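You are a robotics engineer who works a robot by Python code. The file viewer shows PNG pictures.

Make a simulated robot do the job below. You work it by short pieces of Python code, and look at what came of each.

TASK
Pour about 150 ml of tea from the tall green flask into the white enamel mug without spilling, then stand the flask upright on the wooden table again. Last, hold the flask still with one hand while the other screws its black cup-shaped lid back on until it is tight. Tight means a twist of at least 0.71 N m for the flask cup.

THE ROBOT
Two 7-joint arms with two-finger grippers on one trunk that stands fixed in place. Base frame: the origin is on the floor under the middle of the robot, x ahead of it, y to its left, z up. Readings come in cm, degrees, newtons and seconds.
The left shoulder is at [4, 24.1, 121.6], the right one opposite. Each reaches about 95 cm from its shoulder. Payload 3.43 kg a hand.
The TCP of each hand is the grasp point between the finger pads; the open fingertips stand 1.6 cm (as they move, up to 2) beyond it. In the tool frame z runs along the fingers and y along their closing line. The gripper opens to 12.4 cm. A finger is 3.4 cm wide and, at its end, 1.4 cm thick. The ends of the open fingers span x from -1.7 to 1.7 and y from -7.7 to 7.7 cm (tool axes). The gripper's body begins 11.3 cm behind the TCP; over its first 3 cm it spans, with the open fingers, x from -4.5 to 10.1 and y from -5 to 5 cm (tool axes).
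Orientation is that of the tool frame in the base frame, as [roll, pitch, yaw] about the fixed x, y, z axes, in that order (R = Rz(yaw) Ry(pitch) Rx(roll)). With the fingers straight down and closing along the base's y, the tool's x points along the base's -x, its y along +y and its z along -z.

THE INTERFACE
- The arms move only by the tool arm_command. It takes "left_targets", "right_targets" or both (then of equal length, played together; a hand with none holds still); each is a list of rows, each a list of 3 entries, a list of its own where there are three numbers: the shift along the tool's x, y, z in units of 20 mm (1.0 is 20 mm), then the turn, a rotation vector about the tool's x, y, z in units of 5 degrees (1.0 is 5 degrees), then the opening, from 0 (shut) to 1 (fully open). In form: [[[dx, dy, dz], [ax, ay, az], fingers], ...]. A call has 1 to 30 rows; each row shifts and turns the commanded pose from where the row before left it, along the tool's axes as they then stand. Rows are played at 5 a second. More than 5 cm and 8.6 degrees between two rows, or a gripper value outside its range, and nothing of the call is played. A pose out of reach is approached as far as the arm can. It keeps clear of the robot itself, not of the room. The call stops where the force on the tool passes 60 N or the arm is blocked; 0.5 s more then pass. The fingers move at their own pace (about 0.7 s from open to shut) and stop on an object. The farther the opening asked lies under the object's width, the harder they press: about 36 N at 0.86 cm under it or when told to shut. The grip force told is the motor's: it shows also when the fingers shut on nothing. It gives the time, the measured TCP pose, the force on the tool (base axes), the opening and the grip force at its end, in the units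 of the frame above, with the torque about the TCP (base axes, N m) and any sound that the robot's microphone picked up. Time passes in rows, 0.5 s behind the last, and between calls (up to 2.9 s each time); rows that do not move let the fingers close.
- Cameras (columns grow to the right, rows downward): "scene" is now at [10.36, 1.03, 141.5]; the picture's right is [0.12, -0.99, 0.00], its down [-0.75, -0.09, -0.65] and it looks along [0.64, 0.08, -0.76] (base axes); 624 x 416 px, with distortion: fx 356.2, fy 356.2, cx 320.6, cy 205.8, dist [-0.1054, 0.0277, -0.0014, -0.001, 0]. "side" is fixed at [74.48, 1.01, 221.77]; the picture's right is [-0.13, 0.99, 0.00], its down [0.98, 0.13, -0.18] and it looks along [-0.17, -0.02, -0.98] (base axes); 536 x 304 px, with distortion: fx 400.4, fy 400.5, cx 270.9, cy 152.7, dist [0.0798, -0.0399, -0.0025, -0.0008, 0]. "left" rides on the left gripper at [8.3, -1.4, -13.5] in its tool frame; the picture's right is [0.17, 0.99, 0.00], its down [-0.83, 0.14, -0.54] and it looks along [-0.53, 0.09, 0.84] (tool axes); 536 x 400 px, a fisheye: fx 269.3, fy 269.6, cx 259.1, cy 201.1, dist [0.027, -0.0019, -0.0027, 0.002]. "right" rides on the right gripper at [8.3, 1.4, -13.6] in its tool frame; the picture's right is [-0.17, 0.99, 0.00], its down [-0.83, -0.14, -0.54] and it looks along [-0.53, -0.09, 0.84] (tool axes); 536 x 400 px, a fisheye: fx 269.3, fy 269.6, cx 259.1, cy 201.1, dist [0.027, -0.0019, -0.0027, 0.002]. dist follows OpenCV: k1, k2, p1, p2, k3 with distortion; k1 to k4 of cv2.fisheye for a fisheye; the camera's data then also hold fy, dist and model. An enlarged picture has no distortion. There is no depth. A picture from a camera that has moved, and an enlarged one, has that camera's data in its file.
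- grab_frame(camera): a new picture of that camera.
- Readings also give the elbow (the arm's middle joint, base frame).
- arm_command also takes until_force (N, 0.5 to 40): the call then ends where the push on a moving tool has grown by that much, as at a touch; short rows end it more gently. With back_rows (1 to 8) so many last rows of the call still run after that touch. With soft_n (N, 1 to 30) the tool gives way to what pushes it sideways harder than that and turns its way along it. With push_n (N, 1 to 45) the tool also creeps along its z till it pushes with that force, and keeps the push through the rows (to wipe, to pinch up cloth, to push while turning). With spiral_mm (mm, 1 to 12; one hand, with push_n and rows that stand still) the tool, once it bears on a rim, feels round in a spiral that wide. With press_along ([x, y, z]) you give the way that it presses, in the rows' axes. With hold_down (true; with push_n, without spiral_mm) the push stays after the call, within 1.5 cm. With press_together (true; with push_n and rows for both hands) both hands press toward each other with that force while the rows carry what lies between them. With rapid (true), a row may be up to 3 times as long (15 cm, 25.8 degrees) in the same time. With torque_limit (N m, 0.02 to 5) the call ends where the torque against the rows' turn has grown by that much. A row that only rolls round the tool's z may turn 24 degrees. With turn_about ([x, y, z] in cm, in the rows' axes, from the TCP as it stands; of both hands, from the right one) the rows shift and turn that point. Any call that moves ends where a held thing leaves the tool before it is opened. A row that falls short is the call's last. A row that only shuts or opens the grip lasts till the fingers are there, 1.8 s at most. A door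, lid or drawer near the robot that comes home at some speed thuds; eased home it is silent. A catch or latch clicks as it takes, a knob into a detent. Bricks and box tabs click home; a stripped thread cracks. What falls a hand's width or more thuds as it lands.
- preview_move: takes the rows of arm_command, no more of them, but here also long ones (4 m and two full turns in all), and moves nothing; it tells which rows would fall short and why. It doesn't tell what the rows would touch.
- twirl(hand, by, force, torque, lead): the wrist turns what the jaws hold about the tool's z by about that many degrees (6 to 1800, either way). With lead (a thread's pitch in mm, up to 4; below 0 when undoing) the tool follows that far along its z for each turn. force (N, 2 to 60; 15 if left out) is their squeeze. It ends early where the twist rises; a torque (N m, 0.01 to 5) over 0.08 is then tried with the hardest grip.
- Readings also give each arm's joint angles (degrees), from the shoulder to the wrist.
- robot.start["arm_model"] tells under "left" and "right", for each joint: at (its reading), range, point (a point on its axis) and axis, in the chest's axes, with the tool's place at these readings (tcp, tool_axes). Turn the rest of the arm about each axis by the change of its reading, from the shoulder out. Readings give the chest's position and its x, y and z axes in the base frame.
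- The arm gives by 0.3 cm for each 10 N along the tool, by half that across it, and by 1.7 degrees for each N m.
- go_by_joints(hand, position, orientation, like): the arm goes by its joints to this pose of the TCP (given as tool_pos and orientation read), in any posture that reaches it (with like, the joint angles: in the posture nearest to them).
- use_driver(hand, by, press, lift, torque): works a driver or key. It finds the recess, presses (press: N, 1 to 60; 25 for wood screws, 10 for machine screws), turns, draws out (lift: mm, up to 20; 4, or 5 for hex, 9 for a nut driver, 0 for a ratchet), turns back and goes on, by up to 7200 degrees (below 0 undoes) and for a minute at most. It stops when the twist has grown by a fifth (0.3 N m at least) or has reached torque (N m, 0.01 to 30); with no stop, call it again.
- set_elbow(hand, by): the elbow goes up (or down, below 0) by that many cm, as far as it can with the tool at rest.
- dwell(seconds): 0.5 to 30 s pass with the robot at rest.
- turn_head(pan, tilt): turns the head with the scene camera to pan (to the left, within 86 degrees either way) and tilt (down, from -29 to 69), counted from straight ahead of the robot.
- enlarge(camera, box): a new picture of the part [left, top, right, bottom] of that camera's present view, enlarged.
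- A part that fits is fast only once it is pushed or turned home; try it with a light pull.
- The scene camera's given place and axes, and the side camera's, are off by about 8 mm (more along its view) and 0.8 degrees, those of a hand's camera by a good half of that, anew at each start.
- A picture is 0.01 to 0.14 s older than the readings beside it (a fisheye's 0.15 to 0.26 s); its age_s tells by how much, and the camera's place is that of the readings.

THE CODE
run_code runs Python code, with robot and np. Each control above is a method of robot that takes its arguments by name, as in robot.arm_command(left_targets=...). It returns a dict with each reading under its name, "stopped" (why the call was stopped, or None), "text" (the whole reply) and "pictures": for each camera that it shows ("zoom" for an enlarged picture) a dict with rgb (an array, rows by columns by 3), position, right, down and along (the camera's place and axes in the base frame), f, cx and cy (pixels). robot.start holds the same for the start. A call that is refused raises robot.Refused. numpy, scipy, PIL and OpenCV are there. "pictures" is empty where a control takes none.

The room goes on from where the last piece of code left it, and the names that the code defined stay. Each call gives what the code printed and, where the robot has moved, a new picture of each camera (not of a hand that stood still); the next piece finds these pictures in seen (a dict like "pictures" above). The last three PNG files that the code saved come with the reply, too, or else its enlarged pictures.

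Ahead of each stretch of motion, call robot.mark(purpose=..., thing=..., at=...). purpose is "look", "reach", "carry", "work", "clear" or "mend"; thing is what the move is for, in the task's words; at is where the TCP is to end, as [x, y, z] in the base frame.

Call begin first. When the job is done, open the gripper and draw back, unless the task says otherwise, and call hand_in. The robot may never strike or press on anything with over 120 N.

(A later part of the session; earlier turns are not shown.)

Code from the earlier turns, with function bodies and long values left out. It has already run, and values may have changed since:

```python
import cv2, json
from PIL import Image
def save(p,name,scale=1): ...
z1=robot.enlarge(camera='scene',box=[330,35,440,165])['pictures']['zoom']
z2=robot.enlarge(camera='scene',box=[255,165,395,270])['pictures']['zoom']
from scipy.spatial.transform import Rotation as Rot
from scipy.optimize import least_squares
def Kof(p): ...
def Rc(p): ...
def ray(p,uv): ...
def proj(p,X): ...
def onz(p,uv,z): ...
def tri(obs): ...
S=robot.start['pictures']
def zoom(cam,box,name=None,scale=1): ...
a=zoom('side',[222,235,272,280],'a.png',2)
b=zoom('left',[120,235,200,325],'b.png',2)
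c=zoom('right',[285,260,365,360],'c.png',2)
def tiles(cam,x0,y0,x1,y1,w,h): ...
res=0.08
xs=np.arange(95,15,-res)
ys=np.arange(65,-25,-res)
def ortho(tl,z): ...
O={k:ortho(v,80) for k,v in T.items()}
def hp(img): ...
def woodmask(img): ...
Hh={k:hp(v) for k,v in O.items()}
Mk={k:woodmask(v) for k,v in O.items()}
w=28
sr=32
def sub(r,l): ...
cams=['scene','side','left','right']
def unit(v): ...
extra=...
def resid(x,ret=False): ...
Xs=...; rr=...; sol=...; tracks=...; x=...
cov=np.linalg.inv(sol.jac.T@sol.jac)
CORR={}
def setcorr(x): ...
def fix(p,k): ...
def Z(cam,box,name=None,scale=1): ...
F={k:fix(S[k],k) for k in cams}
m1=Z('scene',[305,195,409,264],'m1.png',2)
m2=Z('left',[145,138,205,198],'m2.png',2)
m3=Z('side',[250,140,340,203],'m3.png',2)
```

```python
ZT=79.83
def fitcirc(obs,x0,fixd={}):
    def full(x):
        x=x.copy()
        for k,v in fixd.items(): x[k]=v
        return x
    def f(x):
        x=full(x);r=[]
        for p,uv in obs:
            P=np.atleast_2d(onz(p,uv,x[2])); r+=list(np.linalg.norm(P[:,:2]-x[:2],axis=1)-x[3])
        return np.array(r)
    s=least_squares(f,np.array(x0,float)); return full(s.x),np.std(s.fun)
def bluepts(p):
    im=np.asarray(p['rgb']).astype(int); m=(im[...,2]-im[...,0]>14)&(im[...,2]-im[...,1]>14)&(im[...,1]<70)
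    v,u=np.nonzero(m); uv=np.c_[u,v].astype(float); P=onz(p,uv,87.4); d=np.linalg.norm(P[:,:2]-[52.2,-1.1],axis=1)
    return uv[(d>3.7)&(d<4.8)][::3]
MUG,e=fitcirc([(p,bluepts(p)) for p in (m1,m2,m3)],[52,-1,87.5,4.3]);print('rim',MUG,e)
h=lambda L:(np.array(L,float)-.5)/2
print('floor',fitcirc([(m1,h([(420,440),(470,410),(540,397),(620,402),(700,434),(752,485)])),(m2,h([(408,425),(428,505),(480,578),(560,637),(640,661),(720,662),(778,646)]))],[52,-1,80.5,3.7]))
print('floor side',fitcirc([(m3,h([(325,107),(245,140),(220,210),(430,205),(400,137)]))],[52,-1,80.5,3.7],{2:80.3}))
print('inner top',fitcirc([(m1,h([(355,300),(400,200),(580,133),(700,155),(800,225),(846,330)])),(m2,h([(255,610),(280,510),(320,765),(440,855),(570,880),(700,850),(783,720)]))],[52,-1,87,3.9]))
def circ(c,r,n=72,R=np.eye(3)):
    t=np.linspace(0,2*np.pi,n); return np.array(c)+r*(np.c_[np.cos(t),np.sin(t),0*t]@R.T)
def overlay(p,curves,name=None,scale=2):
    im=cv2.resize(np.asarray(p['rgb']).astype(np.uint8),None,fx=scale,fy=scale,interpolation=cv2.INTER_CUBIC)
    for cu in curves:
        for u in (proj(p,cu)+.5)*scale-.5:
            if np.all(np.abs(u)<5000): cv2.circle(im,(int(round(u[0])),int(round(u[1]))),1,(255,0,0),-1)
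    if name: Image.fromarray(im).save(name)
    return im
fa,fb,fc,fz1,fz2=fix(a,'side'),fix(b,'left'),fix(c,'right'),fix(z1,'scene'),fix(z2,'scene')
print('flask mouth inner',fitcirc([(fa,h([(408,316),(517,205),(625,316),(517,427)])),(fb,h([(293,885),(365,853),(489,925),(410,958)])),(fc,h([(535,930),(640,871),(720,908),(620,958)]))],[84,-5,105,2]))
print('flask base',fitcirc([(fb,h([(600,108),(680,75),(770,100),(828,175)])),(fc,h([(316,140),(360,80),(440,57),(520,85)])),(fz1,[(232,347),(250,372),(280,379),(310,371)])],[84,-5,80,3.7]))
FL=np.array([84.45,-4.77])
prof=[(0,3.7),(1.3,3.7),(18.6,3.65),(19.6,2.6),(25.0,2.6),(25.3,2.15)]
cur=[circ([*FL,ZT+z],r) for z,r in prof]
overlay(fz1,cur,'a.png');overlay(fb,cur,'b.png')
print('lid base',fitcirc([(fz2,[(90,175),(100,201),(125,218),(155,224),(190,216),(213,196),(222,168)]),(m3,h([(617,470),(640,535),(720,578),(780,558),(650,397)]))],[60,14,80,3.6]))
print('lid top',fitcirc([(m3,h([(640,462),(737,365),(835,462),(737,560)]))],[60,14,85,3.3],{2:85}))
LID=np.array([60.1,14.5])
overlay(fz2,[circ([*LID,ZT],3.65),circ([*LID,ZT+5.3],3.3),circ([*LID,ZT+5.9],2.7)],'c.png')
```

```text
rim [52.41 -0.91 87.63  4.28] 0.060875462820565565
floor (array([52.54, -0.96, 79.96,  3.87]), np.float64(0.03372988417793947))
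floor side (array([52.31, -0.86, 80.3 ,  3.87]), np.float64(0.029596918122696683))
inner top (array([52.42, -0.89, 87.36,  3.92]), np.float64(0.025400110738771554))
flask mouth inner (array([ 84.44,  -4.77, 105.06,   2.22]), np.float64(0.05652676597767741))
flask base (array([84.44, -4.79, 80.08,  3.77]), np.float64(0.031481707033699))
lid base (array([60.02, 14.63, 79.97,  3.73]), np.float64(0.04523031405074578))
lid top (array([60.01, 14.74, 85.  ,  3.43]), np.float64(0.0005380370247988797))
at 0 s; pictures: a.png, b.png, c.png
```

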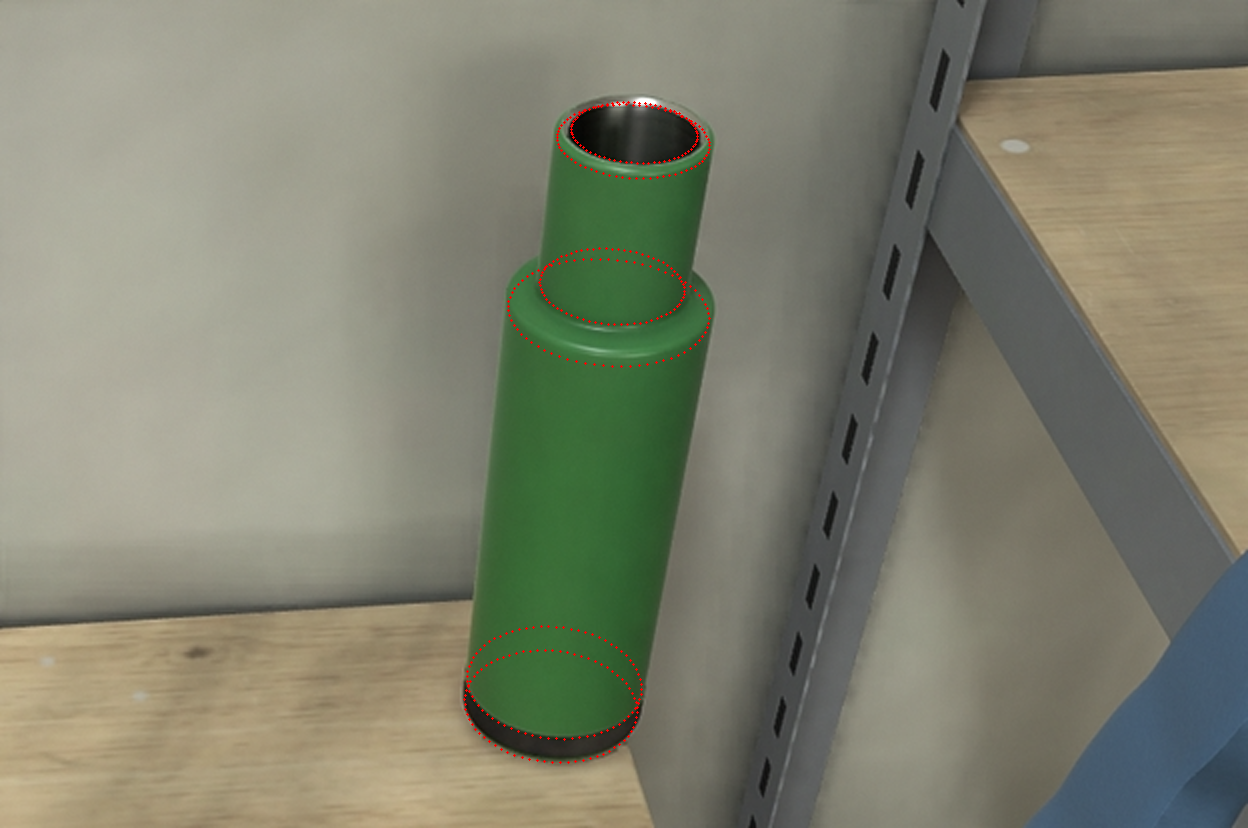

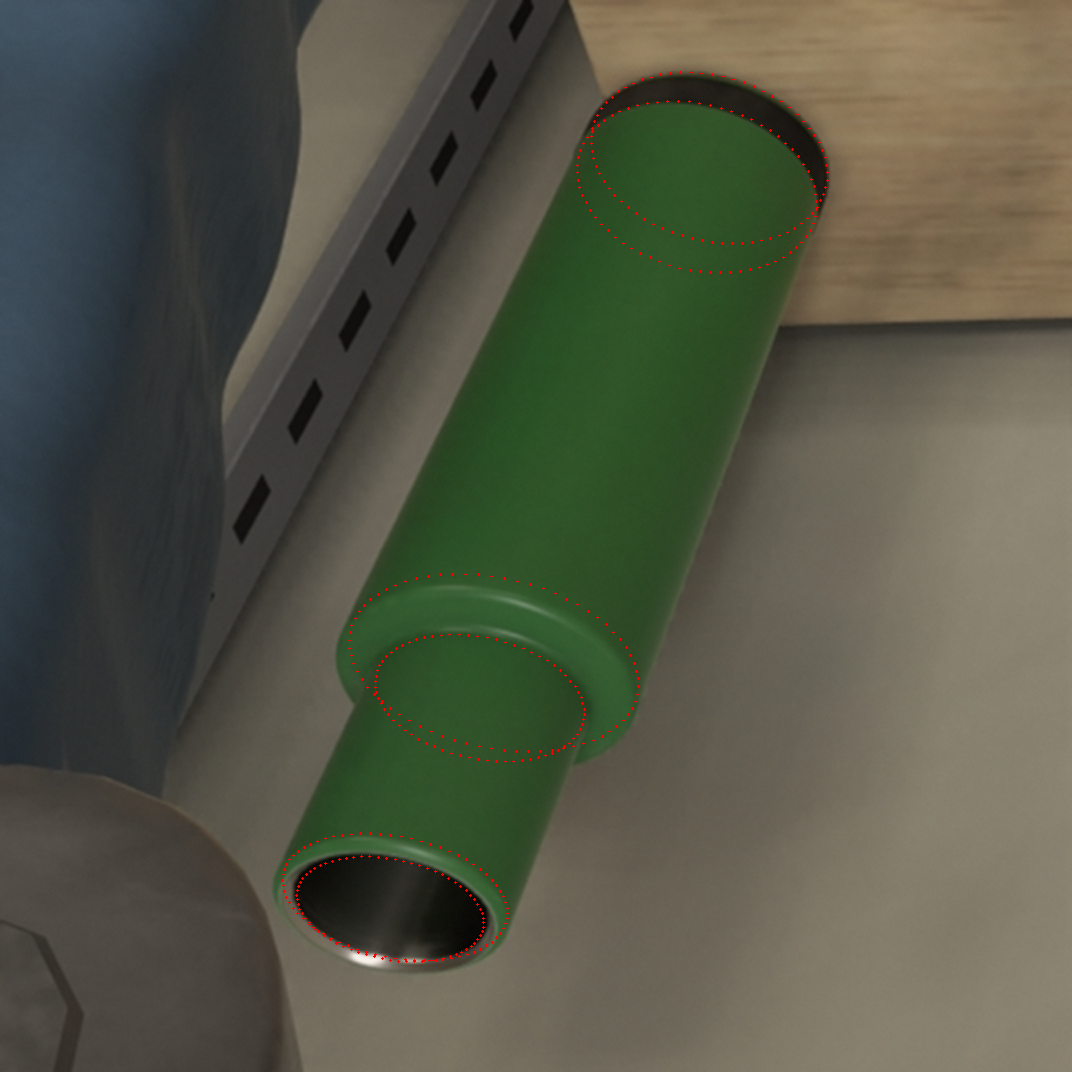

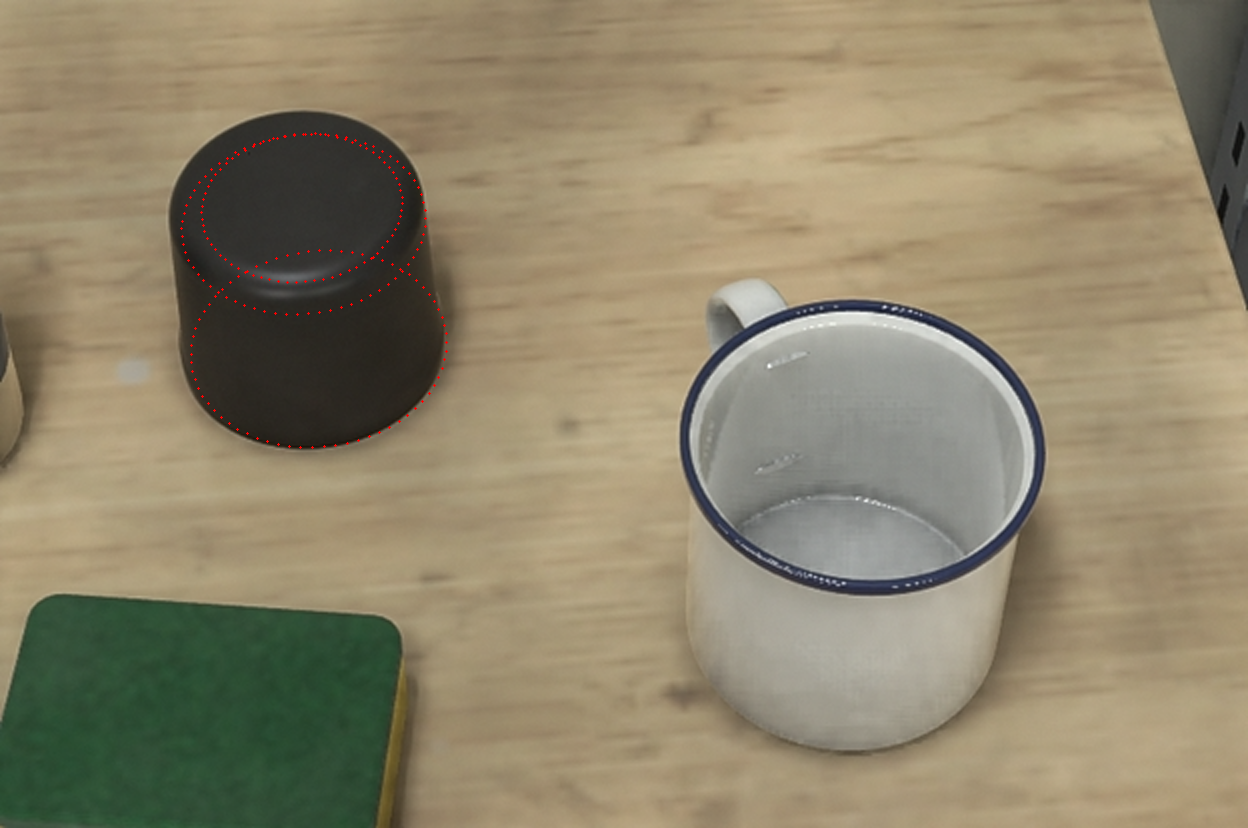

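```python
def vline(obs):
    A=[];bb=[]
    for p,uv in obs:
        d=ray(p,uv);n=unit(np.array([-d[1],d[0]]));A.append(n);bb.append(n@p['position'][:2])
    x=np.linalg.lstsq(np.array(A),np.array(bb),rcond=None)[0];return x,np.array(A)@x-bb
print('front post',vline([(F['scene'],(470,215)),(F['right'],(228,300)),(F['left'],(60,232)),(F['side'],(152,120)),(F['side'],(200,162))]))
print('back post',vline([(F['scene'],(430,80)),(F['right'],(283,320)),(F['left'],(145,250)),(F['side'],(200,285))]))
for z in (140,150,160,170,180): print(z,onz(F['side'],(150,119),z))
print('cone1',tri([(F['scene'],(333,300)),(F['side'],(289,96)),(F['left'],(176,94)),(F['right'],(366,101))]))
print('cone2',tri([(F['scene'],(397,301)),(F['side'],(261,95)),(F['left'],(129,95)),(F['right'],(306,113))]))
print('oil',tri([(F['scene'],(222,175)),(F['side'],(351,177)),(F['left'],(282,217)),(F['right'],(458,205))]))
print('pencup',tri([(F['scene'],(214,126)),(F['side'],(372,245)),(F['left'],(298,270)),(F['right'],(456,252))]))
print('table far edge',onz(F['side'],[(242,275),(530,253)],ZT))
save(S['side'],'a.png',2.5);save(S['scene'],'b.png',2);save(S['right'],'c.png',2)
```

```text
front post (array([ 58.53, -23.26]), array([ 0.92,  0.69, -1.61,  0.32,  0.27]))
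back post (array([ 94.44, -17.13]), array([-0.04,  0.17, -0.27,  0.16]))
140 [ 55.85 -26.95 140.  ]
150 [ 58.04 -23.59 150.  ]
160 [ 60.22 -20.23 160.  ]
170 [ 62.41 -16.87 170.  ]
180 [ 64.59 -13.51 180.  ]
cone1 (array([32.19,  1.58, 95.18]), [0.07, 0.09, 0.07, 0.11])
cone2 (array([33.08, -7.5 , 94.97]), [0.17, 0.1, 0.06, 0.07])
oil (array([55.84, 24.97, 93.37]), [0.19, 0.24, 0.18, 0.12])
pencup (array([76.44, 34.46, 88.75]), [0.13, 0.05, 0.03, 0.12])
table far edge [[92.36 -6.29 79.83]
 [71.82 89.23 79.83]]
at 0 s; pictures: a.png, b.png, c.png
```

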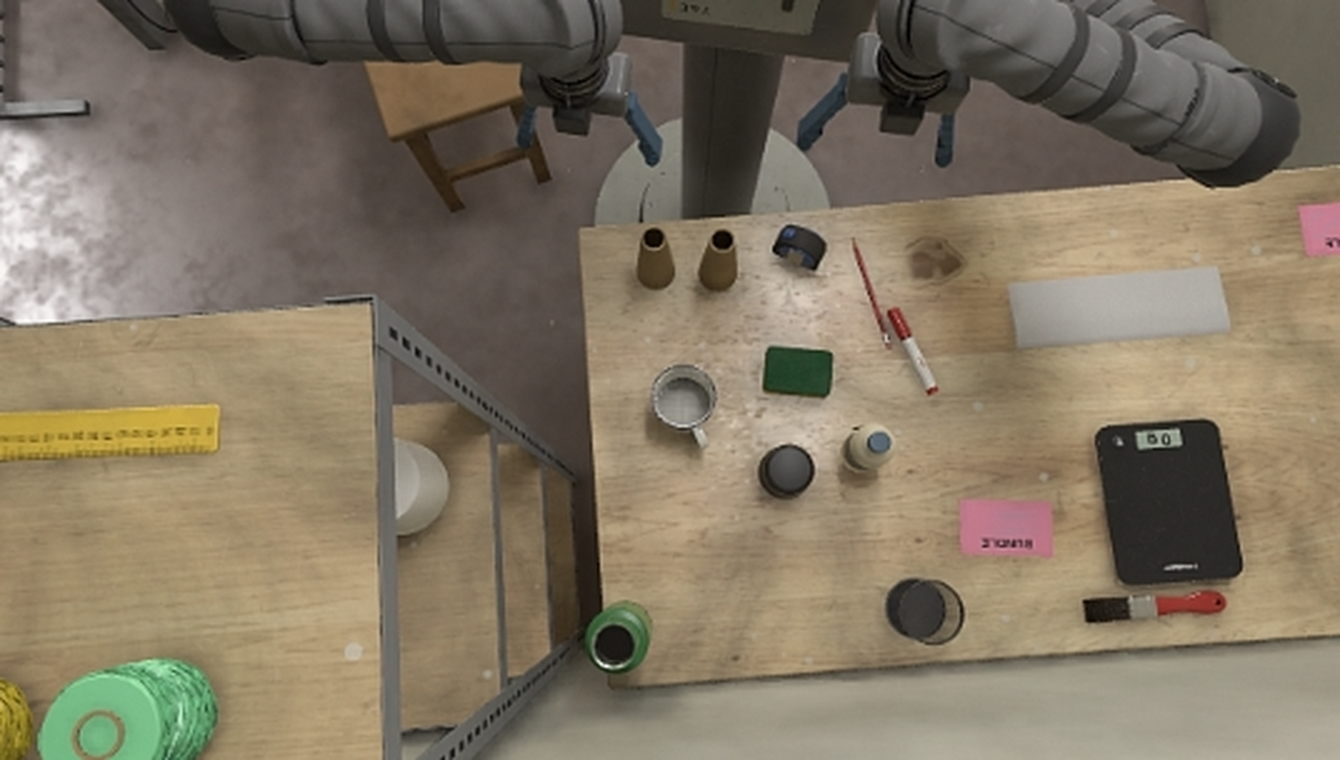

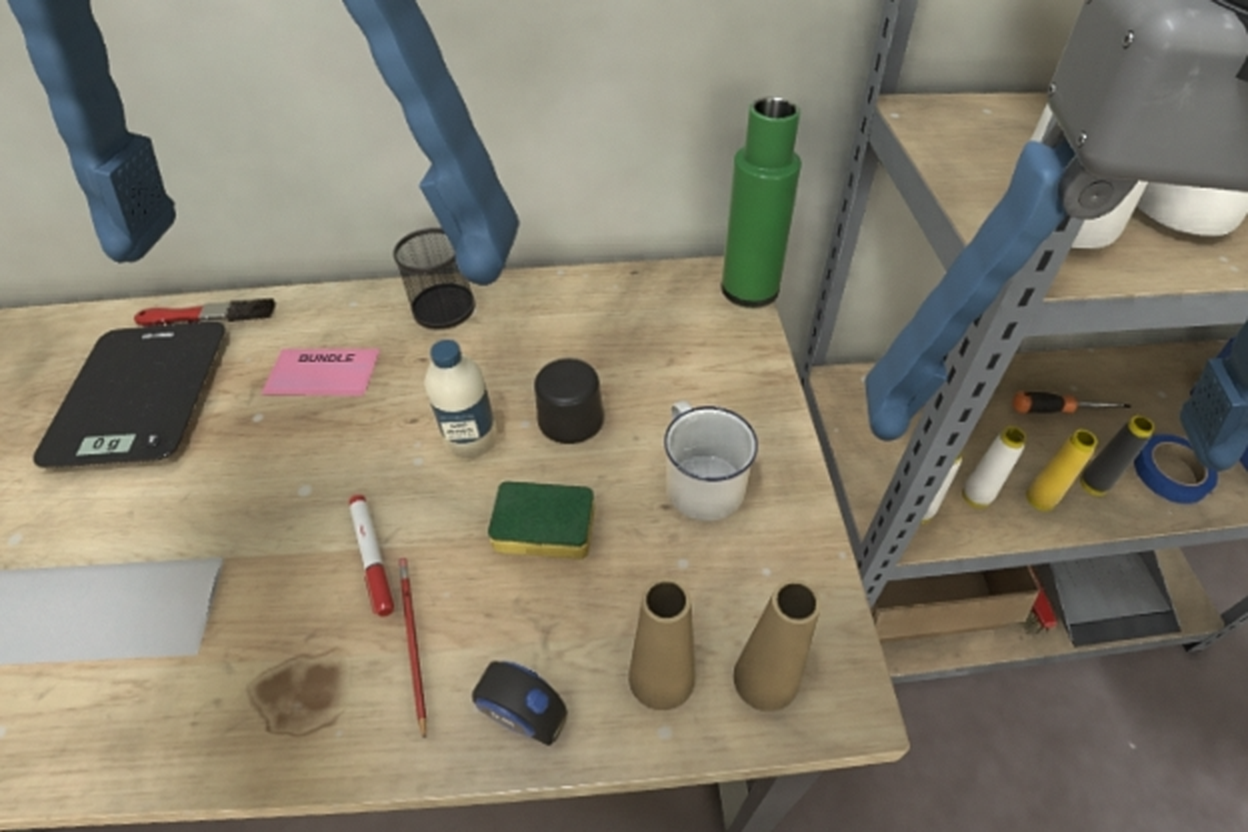

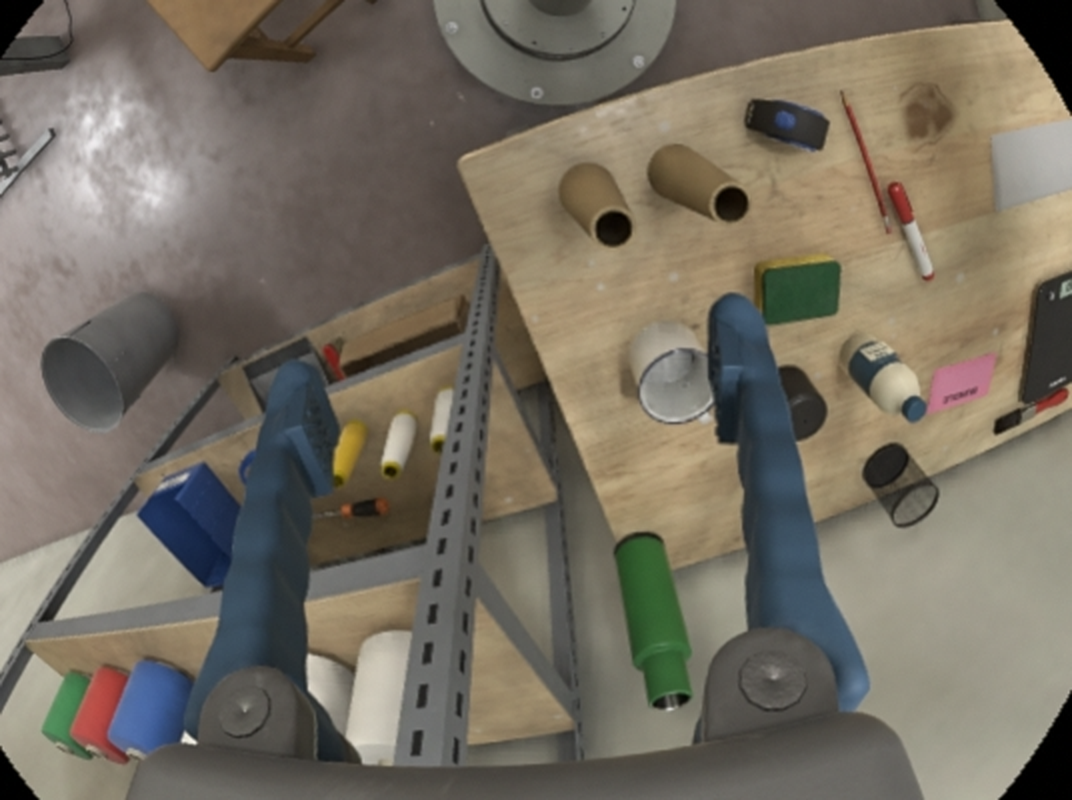

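```python
from scipy.spatial.transform import Slerp, RotationSpline
from scipy.interpolate import CubicSpline, PchipInterpolator
AM=robot.start['arm_model']; CH=np.array(robot.start['chest position'])
def fk(hand,q):
    m=AM[hand];R=np.eye(3);t=np.zeros(3);pts=[]
    for i in range(7):
        p=np.array(m['point'][i]);Ri=Rot.from_rotvec(unit(np.array(m['axis'][i]))*np.radians(q[i]-m['at'][i])).as_matrix()
        pts.append(R@p+t+CH); t=R@(p-Ri@p)+t; R=R@Ri
    return R@np.array(m['tcp'])+t+CH, R@np.array(m['tool_axes']).T, np.array(pts)
def eul(o): return Rot.from_euler('xyz',o,degrees=True).as_matrix()
def toeul(R): return Rot.from_matrix(R).as_euler('xyz',degrees=True)
last=robot.start
def pose(hand,r=None):
    r=r or last; return np.array(r[hand+'_tool_pos'],float),eul(r[hand+'_orientation'])
def side_R(yaw,pitch):
    y,p=np.radians([yaw,pitch]); z=np.array([np.cos(y)*np.cos(p),np.sin(y)*np.cos(p),-np.sin(p)]); x=np.array([np.cos(y)*np.sin(p),np.sin(y)*np.sin(p),np.cos(p)])
    return np.c_[x,np.cross(z,x),z]
def rows_from(p0,R0,poses,grips):
    rows=[];p,R=p0,R0
    if np.isscalar(grips): grips=[grips]*len(poses)
    for (q,Q),g in zip(poses,grips):
        rows.append([(R.T@(q-p)/2).tolist(),(Rot.from_matrix(R.T@Q).as_rotvec(degrees=True)/5).tolist(),float(g)]);p,R=q,Q
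    return rows
def ik(hand,p,R,q0,elbow=None,w=0.02):
    rg=np.array(AM[hand]['range']);q0=np.clip(np.array(q0,float),rg[:,0]+.1,rg[:,1]-.1)
    def f(q):
        P,Q,pts=fk(hand,q); r=list(P-p)+list(Rot.from_matrix(R.T@Q).as_rotvec(degrees=True)*.5)+list((q-q0)*.002)
        if elbow is not None: r+=list((pts[3]-elbow)*w)
        return r
    s=least_squares(f,q0,bounds=(rg[:,0],rg[:,1])); return s.x,np.linalg.norm(s.fun[:6])
qR=last['right_joint angles']
Rg=side_R(8,12);Pg=np.array([84.45,-4.77,92.5])
rng=np.random.default_rng(0);seenq=[]
for i in range(14):
    q0=np.r_[[60,20,-60,50],rng.uniform(-150,150,3)]
    q,e=ik('right',Pg,Rg,q0,elbow=np.array([37,-30,116]),w=.05)
    if e<.3 and not any(np.abs(q-s).max()<15 for s in seenq): seenq.append(q);print(q,e,fk('right',q)[2][[3,5]])
p0,R0=pose('right')
print(Rot.from_matrix(R0.T@Rg).as_rotvec(degrees=True))
r=robot.preview_move(right_targets=rows_from(p0,R0,[(np.array([60,-8,105.]),Rg),(Pg,Rg)],1));print(r)
g=Z('left',[60,120,440,400],'a.png',2);g2=Z('scene',[0,0,280,186],'b.png',2);g3=Z('side',[190,0,400,119],'c.png',2)
```

```text
[  79.48   11.31 -115.83   60.22    2.99  -49.65  -46.53] 0.009644073915726945 [[ 39.59 -28.46 113.63]
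 [ 60.71  -8.11  97.6 ]]
[  79.09   11.5  -114.98   60.23  156.7    49.58  106.77] 0.009094667232288151 [[ 39.54 -28.56 113.43]
 [ 60.71  -8.11  97.59]]
[ 37.92 -20.93   8.39  59.96  -2.59 -22.58 172.  ] 0.09214717434452525 [[ 27.55 -11.37  96.41]
 [ 60.8   -8.17  97.58]]
[-109.11    7.7   134.76]
{'stopped': None, 'text': 'right hand would fall short: row 1, 2 (row 1: joint 5 at its end (1 is at the shoulder); short by 8.9 cm and 46.0 degrees; another posture of the arm reaches the last pose)', 'right hand would fall short': 'row 1, 2 (row 1: joint 5 at its end (1 is at the shoulder); short by 8.9 cm and 46.0 degrees; another posture of the arm reaches the last pose)', 'pictures': {}}
at 0 s; pictures: scene, side, a.png, b.png, c.png
```

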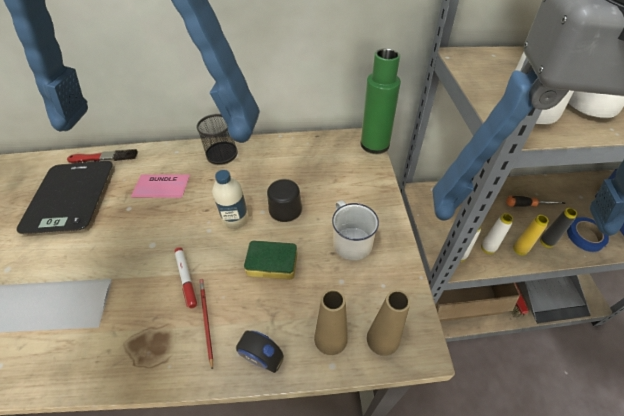

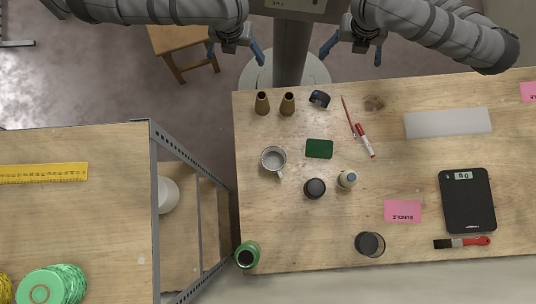

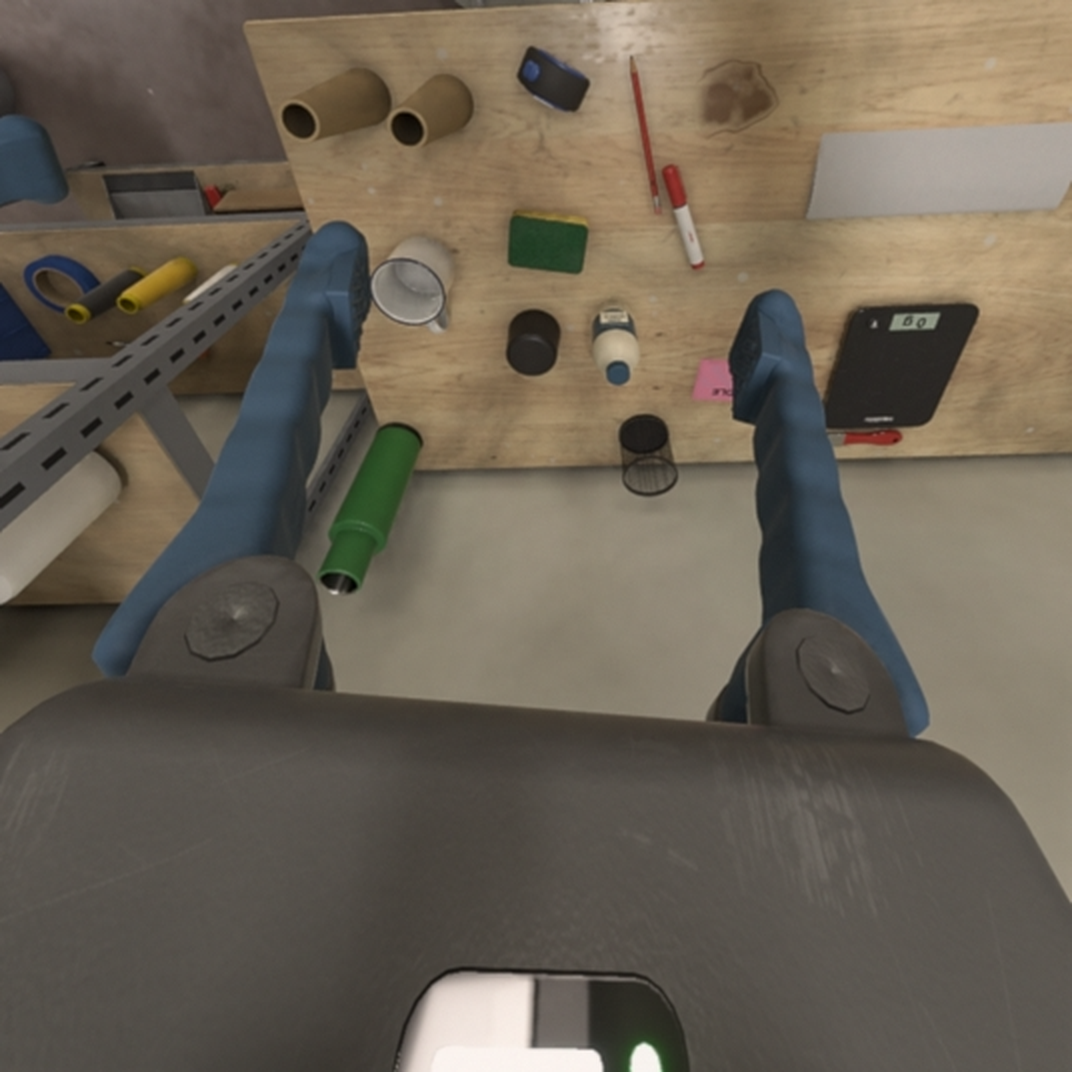

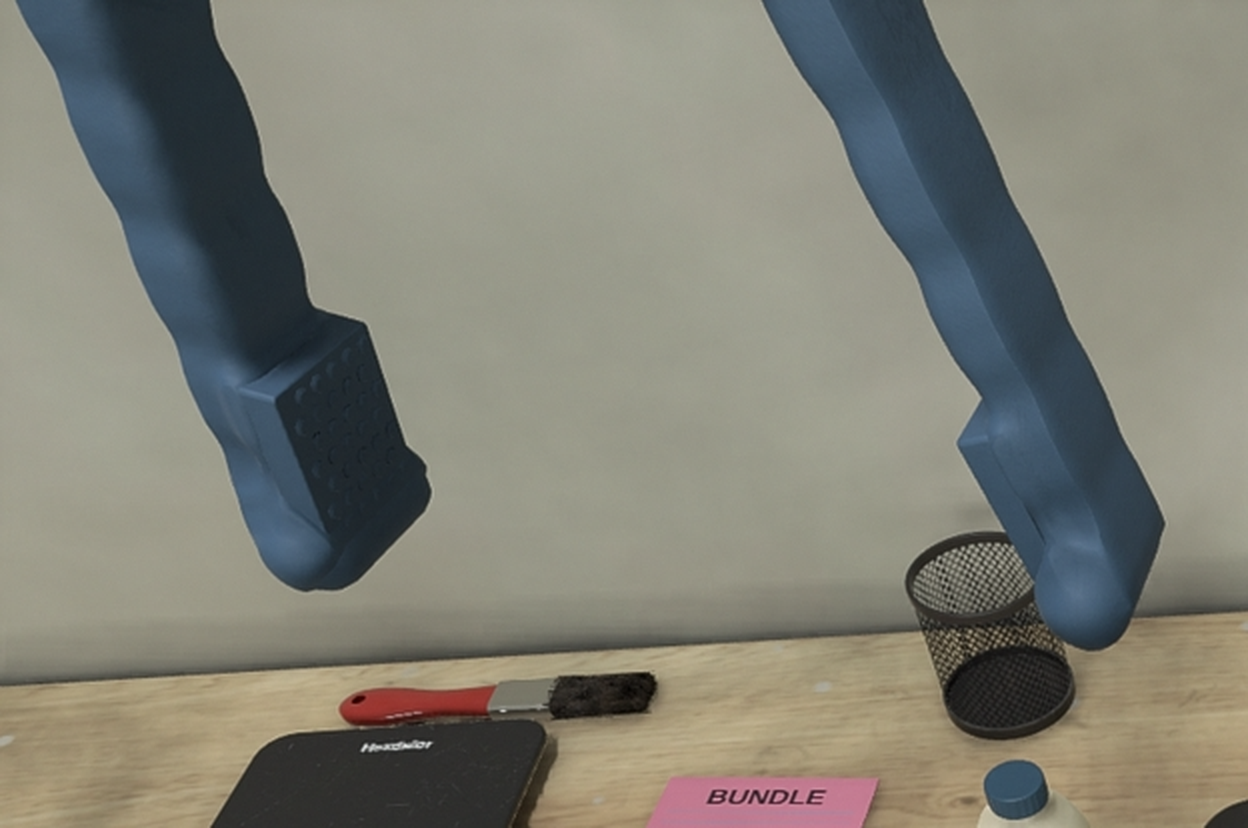

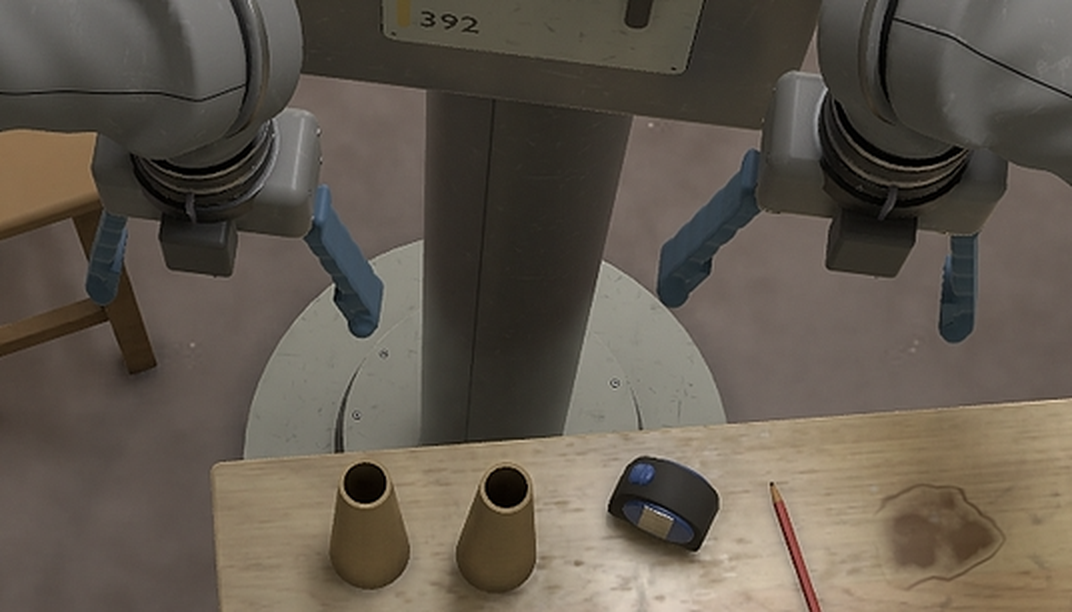

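```python
zs=[Z('side',[222,244,272,272]) for i in range(4)]
im=np.mean([np.asarray(z['rgb'],float) for z in zs],0)
e=np.clip((im-12)*5,0,255).astype(np.uint8)
q=dict(zs[0]);q['rgb']=e
save(q,'a.png',2)
overlay(q,[circ([*FL,105.1],2.22),circ([*FL,99.5],2.22,40)],'b.png')
pR,RR=pose('right');pL,RL=pose('left')
for d in (13,15,17):
    print(d,[(RR.T@(onz(g3,np.array(u)/2,pR[2]+d)-pR)) for u in [(165,270),(232,275),(300,236)]],[(RL.T@(onz(g3,np.array(u)/2,pL[2]+d)-pL)) for u in [(828,272),(900,277)]])
```

```text
13 [array([ -5.5 ,  -1.46, -13.  ]), array([ -5.32,   1.62, -13.  ]), array([ -3.01,   4.43, -12.99])] [array([ -5.58,  -1.97, -13.  ]), array([ -5.4 ,   1.07, -13.  ])]
15 [array([ -6.34,  -1.09, -15.  ]), array([ -6.16,   1.92, -15.  ]), array([ -3.9 ,   4.67, -14.99])] [array([ -6.51,  -2.29, -15.  ]), array([ -6.34,   0.67, -15.  ])]
17 [array([ -7.18,  -0.72, -17.  ]), array([ -7.01,   2.22, -17.  ]), array([ -4.8 ,   4.91, -16.99])] [array([ -7.44,  -2.61, -17.  ]), array([ -7.27,   0.28, -17.  ])]
at 0 s; pictures: a.png, b.png
```

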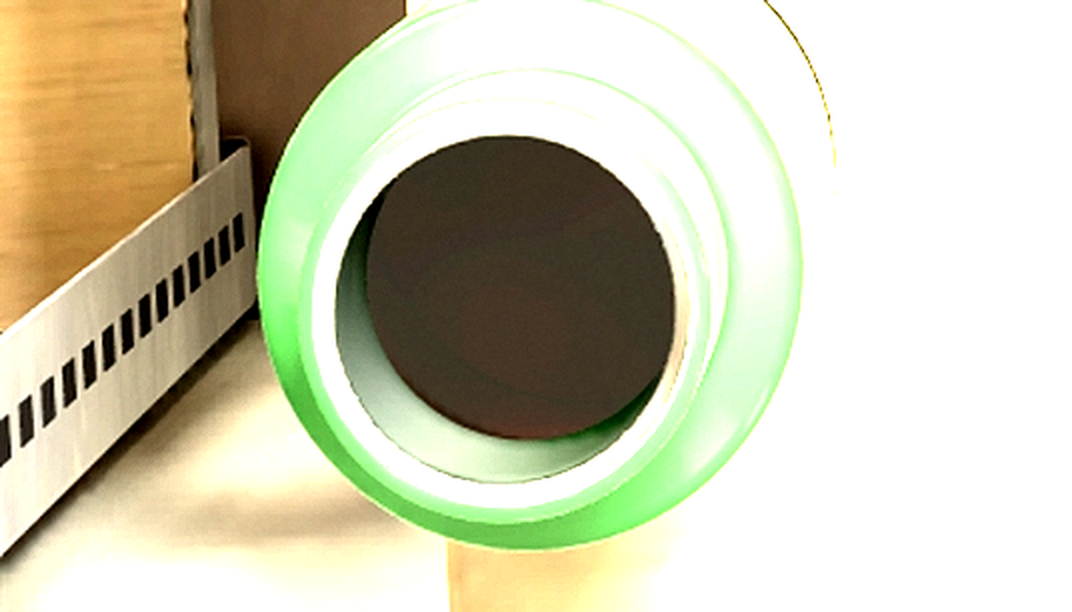

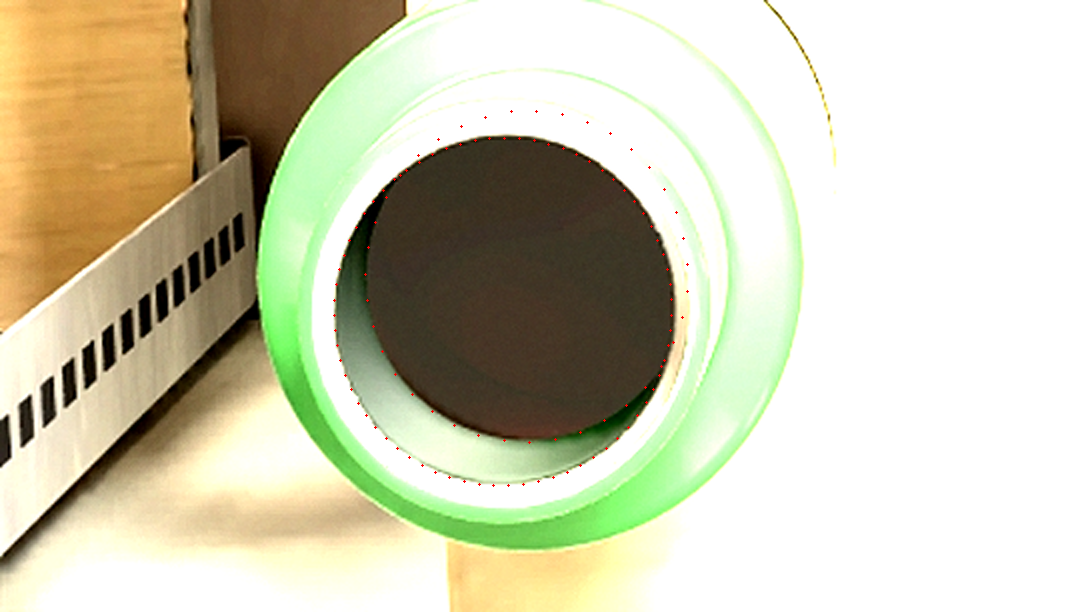

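```python
def boxpts(x,y,z,n=4):
    return np.array([[a_,b_,c_] for a_ in np.linspace(*x,n+1) for b_ in np.linspace(*y,n) for c_ in np.linspace(*z,n)])
def handpts(wd=12.4):
    o=wd/2+1.5
    return np.vstack([boxpts((-1.7,1.7),(o-1.4,o),(-11,1.8)),boxpts((-1.7,1.7),(-o,1.4-o),(-11,1.8)),boxpts((-4.5,10.1),(-5,5),(-17,-11.3)),boxpts((-6.3,-4),(-1.7,1.7),(-17,-13.5),2)])
sv=unit(np.array([36.3,7.4]));sn=np.array([sv[1],-sv[0]]);SC=np.array([57.3,-23.0])
def d_shelf(P):
    u=(P[:,:2]-SC)@sv;v=(P[:,:2]-SC)@sn
    return np.where((u>0)&(v>0),-np.minimum(u,v),np.hypot(np.minimum(u,0),np.minimum(v,0)))
def d_cyl(P,c,r,top):
    a_=np.linalg.norm(P[:,:2]-c,axis=1)-r;b_=P[:,2]-top
    return np.where((a_<0)&(b_<0),np.maximum(a_,b_),np.hypot(np.maximum(a_,0),np.maximum(b_,0)))
OBS={'shelf':d_shelf,'cone1':lambda P:d_cyl(P,[32.2,1.6],2.4,95.2),'cone2':lambda P:d_cyl(P,[33.1,-7.5],2.4,95.2),'mug':lambda P:np.minimum(d_cyl(P,MUG[:2],4.45,87.85),d_cyl(P,[57.6,1.9],1.6,87)),'oil':lambda P:d_cyl(P,[55.8,25],3.4,93.5),'lid':lambda P:d_cyl(P,[60,14.7],3.75,86.2),'table':lambda P:P[:,2]-ZT}
def clear(hand,q,wd=12.4,extra=None):
    P,R,pts=fk(hand,q);H=handpts(wd)@R.T+P
    A=np.vstack([np.linspace(pts[1],pts[3],12),np.linspace(pts[3],pts[5],12),np.linspace(pts[5],P-18*R[:,2],3)])
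    return {k:round(float(min(f(H).min(),f(A).min()-5.5)),1) for k,f in OBS.items()}
Rg=side_R(0,15);Pg=np.array([84.45,-4.77,92.0])
for tgt in ([66,-4.8,99.],[70,-4.8,97.],[60,-4.8,103.]):
    q1,e=ik('right',np.array(tgt),Rg,[70,25,-110,85,0,-70,-46],elbow=np.array([32,-42,118]),w=.05)
    print(tgt,q1,e,fk('right',q1)[2][3])
    for s in np.linspace(0,1,7):
        q=np.array(qR)*(1-s)+q1*s;print('  ',fk('right',q)[0],fk('right',q)[2][3],clear('right',q))
prof=[(0,3.75),(3,3.75),(6,3.75),(9,3.75),(12,3.75),(15,3.75),(17,3.75),(18,3.75),(19.1,3.75),(19.7,2.75),(21,2.72),(22,2.72),(23,2.72),(24,2.72),(25.3,2.7)]
HG=12.2;HF=25.35
def pourpose(th,dird,yaw,lip,pitch=15):
    d=np.array([np.cos(np.radians(dird)),np.sin(np.radians(dird)),0]);ax=np.cross([0,0,1],d)
    Q=Rot.from_rotvec(ax*np.radians(th)).as_matrix()
    return lip-Q@(d*2.5+[0,0,HF-HG]),Q@side_R(yaw,pitch),Q
def flaskpts(P,Q): return np.vstack([circ([0,0,z-HG],r,24) for z,r in prof])@Q.T+P
for dird,yaw in [(75,45),(65,35),(65,45),(65,55),(60,40),(55,45),(70,30)]:
    d=np.array([np.cos(np.radians(dird)),np.sin(np.radians(dird)),0]);q=q1
    for th,zl,s in [(30,104,3),(60,95,1.5),(85,90.5,1)]:
        P,R,Q=pourpose(th,dird,yaw,np.r_[MUG[:2],zl]-s*d)
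        q,e=ik('right',P,R,q,elbow=np.array([22,-55,120]),w=.05);fp=flaskpts(P,Q)
        cl=clear('right',q,7.5)
        print(dird,yaw,th,q.round(0),round(e,2),{k:cl[k] for k in('shelf','cone2','mug')},{k:round(float(OBS[k](fp).min()),1) for k in('shelf','cone2','mug','table')})
```

```text
[66, -4.8, 99.0] [  79.97   24.66 -105.22  108.77   29.64 -100.72  -44.9 ] 0.025148754944580128 [ 37.86 -36.57 114.8 ]
   [ 30.99 -13.94 119.9 ] [ 29.37 -46.33 136.11] {'shelf': 21.2, 'cone1': 23.6, 'cone2': 22.9, 'mug': 34.2, 'oil': 43.2, 'lid': 44.3, 'table': 36.3}
   [ 30.84  -2.08 117.78] [ 31.97 -44.78 133.38] {'shelf': 17.2, 'cone1': 19.0, 'cone2': 17.5, 'mug': 30.4, 'oil': 37.0, 'lid': 41.2, 'table': 32.8}
   [ 32.25   9.07 120.74] [ 34.16 -43.19 130.22] {'shelf': 14.1, 'cone1': 18.6, 'cone2': 21.6, 'mug': 32.0, 'oil': 34.9, 'lid': 38.9, 'table': 33.9}
   [ 40.78  15.55 124.22] [ 35.89 -41.57 126.7 ] {'shelf': 12.1, 'cone1': 24.5, 'cone2': 25.4, 'mug': 32.2, 'oil': 31.1, 'lid': 37.7, 'table': 36.3}
   [ 54.26  14.74 121.12] [ 37.11 -39.93 122.9 ] {'shelf': 11.1, 'cone1': 21.7, 'cone2': 20.6, 'mug': 26.1, 'oil': 25.3, 'lid': 30.7, 'table': 34.1}
   [ 64.44   6.71 110.5 ] [ 37.78 -38.26 118.91] {'shelf': 11.0, 'cone1': 15.3, 'cone2': 13.8, 'mug': 17.5, 'oil': 18.1, 'lid': 22.9, 'table': 25.5}
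   [66.   -4.82 99.01] [ 37.86 -36.57 114.8 ] {'shelf': 8.1, 'cone1': 8.5, 'cone2': 6.9, 'mug': 8.6, 'oil': 19.8, 'lid': 14.5, 'table': 16.6}
[70, -4.8, 97.0] [  79.19   22.65 -105.95   99.61   25.08  -91.47  -47.65] 0.028296975193572986 [ 38.17 -35.36 114.23]
   [ 30.99 -13.94 119.9 ] [ 29.37 -46.33 136.11] {'shelf': 21.2, 'cone1': 23.6, 'cone2': 22.9, 'mug': 34.2, 'oil': 43.2, 'lid': 44.3, 'table': 36.3}
   [ 31.68  -2.22 117.9 ] [ 32.11 -44.6  133.35] {'shelf': 16.6, 'cone1': 19.3, 'cone2': 17.7, 'mug': 30.2, 'oil': 36.6, 'lid': 40.7, 'table': 33.0}
   [ 34.2    8.89 120.33] [ 34.42 -42.83 130.13] {'shelf': 12.9, 'cone1': 18.2, 'cone2': 21.0, 'mug': 30.7, 'oil': 33.7, 'lid': 37.5, 'table': 33.5}
   [ 43.39  15.53 123.04] [ 36.23 -41.01 126.51] {'shelf': 10.5, 'cone1': 24.1, 'cone2': 25.6, 'mug': 31.2, 'oil': 28.7, 'lid': 35.8, 'table': 36.3}
   [ 57.17  14.94 119.63] [ 37.48 -39.15 122.59] {'shelf': 9.2, 'cone1': 22.2, 'cone2': 21.1, 'mug': 25.1, 'oil': 23.1, 'lid': 29.0, 'table': 33.1}
   [ 67.86   7.02 109.01] [ 38.14 -37.27 118.46] {'shelf': 9.0, 'cone1': 16.1, 'cone2': 14.5, 'mug': 16.1, 'oil': 17.6, 'lid': 20.9, 'table': 24.2}
   [70.   -4.82 97.01] [ 38.17 -35.36 114.23] {'shelf': 7.3, 'cone1': 9.9, 'cone2': 8.1, 'mug': 6.6, 'oil': 19.5, 'lid': 13.8, 'table': 14.6}
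[60, -4.8, 103.0] [  80.91   26.5  -102.26  121.79   39.15 -116.21  -40.21] 0.023374506940107617 [ 37.6  -37.64 115.58]
   [ 30.99 -13.94 119.9 ] [ 29.37 -46.33 136.11] {'shelf': 21.2, 'cone1': 23.6, 'cone2': 22.9, 'mug': 34.2, 'oil': 43.2, 'lid': 44.3, 'table': 36.3}
   [ 29.39  -1.66 117.83] [ 31.82 -44.95 133.44] {'shelf': 18.1, 'cone1': 18.7, 'cone2': 17.4, 'mug': 30.9, 'oil': 38.0, 'lid': 42.2, 'table': 32.7}
   [ 29.08   9.55 121.98] [ 33.9  -43.53 130.38] {'shelf': 15.9, 'cone1': 20.2, 'cone2': 23.5, 'mug': 34.9, 'oil': 37.3, 'lid': 41.7, 'table': 34.9}
   [ 36.87  15.63 126.8 ] [ 35.56 -42.09 127.  ] {'shelf': 14.5, 'cone1': 25.6, 'cone2': 26.1, 'mug': 34.4, 'oil': 35.5, 'lid': 40.3, 'table': 36.3}
   [ 50.09  14.31 123.96] [ 36.75 -40.62 123.35] {'shelf': 13.9, 'cone1': 21.9, 'cone2': 21.1, 'mug': 28.6, 'oil': 29.5, 'lid': 33.9, 'table': 36.0}
   [ 59.35   6.05 113.26] [ 37.43 -39.14 119.52] {'shelf': 14.1, 'cone1': 15.9, 'cone2': 14.9, 'mug': 20.1, 'oil': 20.6, 'lid': 26.1, 'table': 28.1}
   [ 60.    -4.82 103.  ] [ 37.6  -37.64 115.58] {'shelf': 9.3, 'cone1': 9.6, 'cone2': 8.5, 'mug': 12.9, 'oil': 20.6, 'lid': 16.8, 'table': 20.6}
75 45 30 [  85.   59. -109.  135.   38.  -53. -117.] 0.01 {'shelf': 7.9, 'cone2': 7.1, 'mug': 5.9} {'shelf': 7.0, 'cone2': 10.8, 'mug': 5.7, 'table': 1.6}
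75 45 60 [  81.   47. -100.  131.   71.  -93. -124.] 0.04 {'shelf': 6.2, 'cone2': 6.0, 'mug': 7.0} {'shelf': 6.7, 'cone2': 10.8, 'mug': 3.5, 'table': 1.4}
75 45 85 [  81.   32.  -95.  122.  101. -132. -112.] 0.07 {'shelf': 6.3, 'cone2': 5.9, 'mug': 8.6} {'shelf': 6.7, 'cone2': 10.8, 'mug': 2.1, 'table': 7.2}
65 35 30 [  82.   55. -108.  141.   37.  -73.  -97.] 0.02 {'shelf': 9.4, 'cone2': 4.4, 'mug': 5.9} {'shelf': 10.0, 'cone2': 8.6, 'mug': 5.7, 'table': 1.6}
65 35 60 [  80.   42.  -99.  134.   76. -107. -103.] 0.06 {'shelf': 8.6, 'cone2': 3.5, 'mug': 7.0} {'shelf': 10.1, 'cone2': 8.6, 'mug': 3.5, 'table': 1.4}
65 35 85 [  80.   28.  -95.  122.  113. -143.  -92.] 0.08 {'shelf': 8.6, 'cone2': 4.3, 'mug': 8.6} {'shelf': 10.0, 'cone2': 8.6, 'mug': 2.1, 'table': 7.2}
65 45 30 [  85.   59. -108.  137.   44.  -55. -115.] 0.01 {'shelf': 9.6, 'cone2': 5.3, 'mug': 6.7} {'shelf': 10.0, 'cone2': 8.6, 'mug': 5.7, 'table': 1.6}
65 45 60 [  82.   46.  -97.  131.   82.  -94. -119.] 0.04 {'shelf': 8.5, 'cone2': 5.2, 'mug': 7.4} {'shelf': 10.1, 'cone2': 8.6, 'mug': 3.5, 'table': 1.4}
65 45 85 [  82.   30.  -93.  118.  114. -131. -107.] 0.07 {'shelf': 8.5, 'cone2': 5.2, 'mug': 8.8} {'shelf': 10.0, 'cone2': 8.6, 'mug': 2.1, 'table': 7.2}
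65 55 30 [  86.   62. -107.  132.   60.  -41. -140.] 0.0 {'shelf': 9.4, 'cone2': 6.6, 'mug': 7.4} {'shelf': 10.0, 'cone2': 8.6, 'mug': 5.7, 'table': 1.6}
65 55 60 [  83.   48.  -96.  126.   91.  -85. -135.] 0.04 {'shelf': 8.6, 'cone2': 6.2, 'mug': 7.8} {'shelf': 10.1, 'cone2': 8.6, 'mug': 3.5, 'table': 1.4}
65 55 85 [  83.   32.  -92.  113.  119. -123. -119.] 0.07 {'shelf': 8.5, 'cone2': 6.5, 'mug': 9.0} {'shelf': 10.0, 'cone2': 8.6, 'mug': 2.1, 'table': 7.2}
60 40 30 [  83.   57. -107.  140.   42.  -65. -104.] 0.02 {'shelf': 10.5, 'cone2': 3.9, 'mug': 6.7} {'shelf': 11.5, 'cone2': 7.3, 'mug': 5.7, 'table': 1.6}
60 40 60 [  81.   44.  -97.  132.   83. -100. -109.] 0.05 {'shelf': 9.9, 'cone2': 3.8, 'mug': 7.4} {'shelf': 11.5, 'cone2': 7.3, 'mug': 3.5, 'table': 1.4}
60 40 85 [  82.   29.  -93.  118.  118. -134.  -98.] 0.07 {'shelf': 9.9, 'cone2': 4.0, 'mug': 8.8} {'shelf': 11.6, 'cone2': 7.3, 'mug': 2.1, 'table': 7.2}
55 45 30 [  85.   59. -107.  139.   47.  -56. -112.] 0.01 {'shelf': 11.6, 'cone2': 3.7, 'mug': 7.4} {'shelf': 12.9, 'cone2': 5.9, 'mug': 5.8, 'table': 1.6}
55 45 60 [  82.   45.  -96.  130.   90.  -92. -116.] 0.04 {'shelf': 11.2, 'cone2': 3.4, 'mug': 7.8} {'shelf': 13.0, 'cone2': 5.9, 'mug': 3.5, 'table': 1.4}
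55 45 85 [  83.   30.  -92.  114.  123. -126. -105.] 0.07 {'shelf': 11.2, 'cone2': 4.1, 'mug': 9.0} {'shelf': 13.0, 'cone2': 6.0, 'mug': 2.2, 'table': 7.2}
70 30 30 [  80.   52. -109.  141.   34.  -82.  -91.] 0.03 {'shelf': 8.4, 'cone2': 3.9, 'mug': 5.2} {'shelf': 8.5, 'cone2': 9.8, 'mug': 5.8, 'table': 1.6}
70 30 60 [  77.   40. -102.  135.   68. -114.  -98.] 0.06 {'shelf': 7.5, 'cone2': 3.0, 'mug': 6.5} {'shelf': 8.4, 'cone2': 9.8, 'mug': 3.5, 'table': 1.4}
70 30 85 [  78.   27.  -98.  125.  107. -152.  -86.] 0.08 {'shelf': 7.6, 'cone2': 3.1, 'mug': 8.5} {'shelf': 8.5, 'cone2': 9.8, 'mug': 2.2, 'table': 7.2}
at 0 s; pictures: none, as the robot has not moved
```

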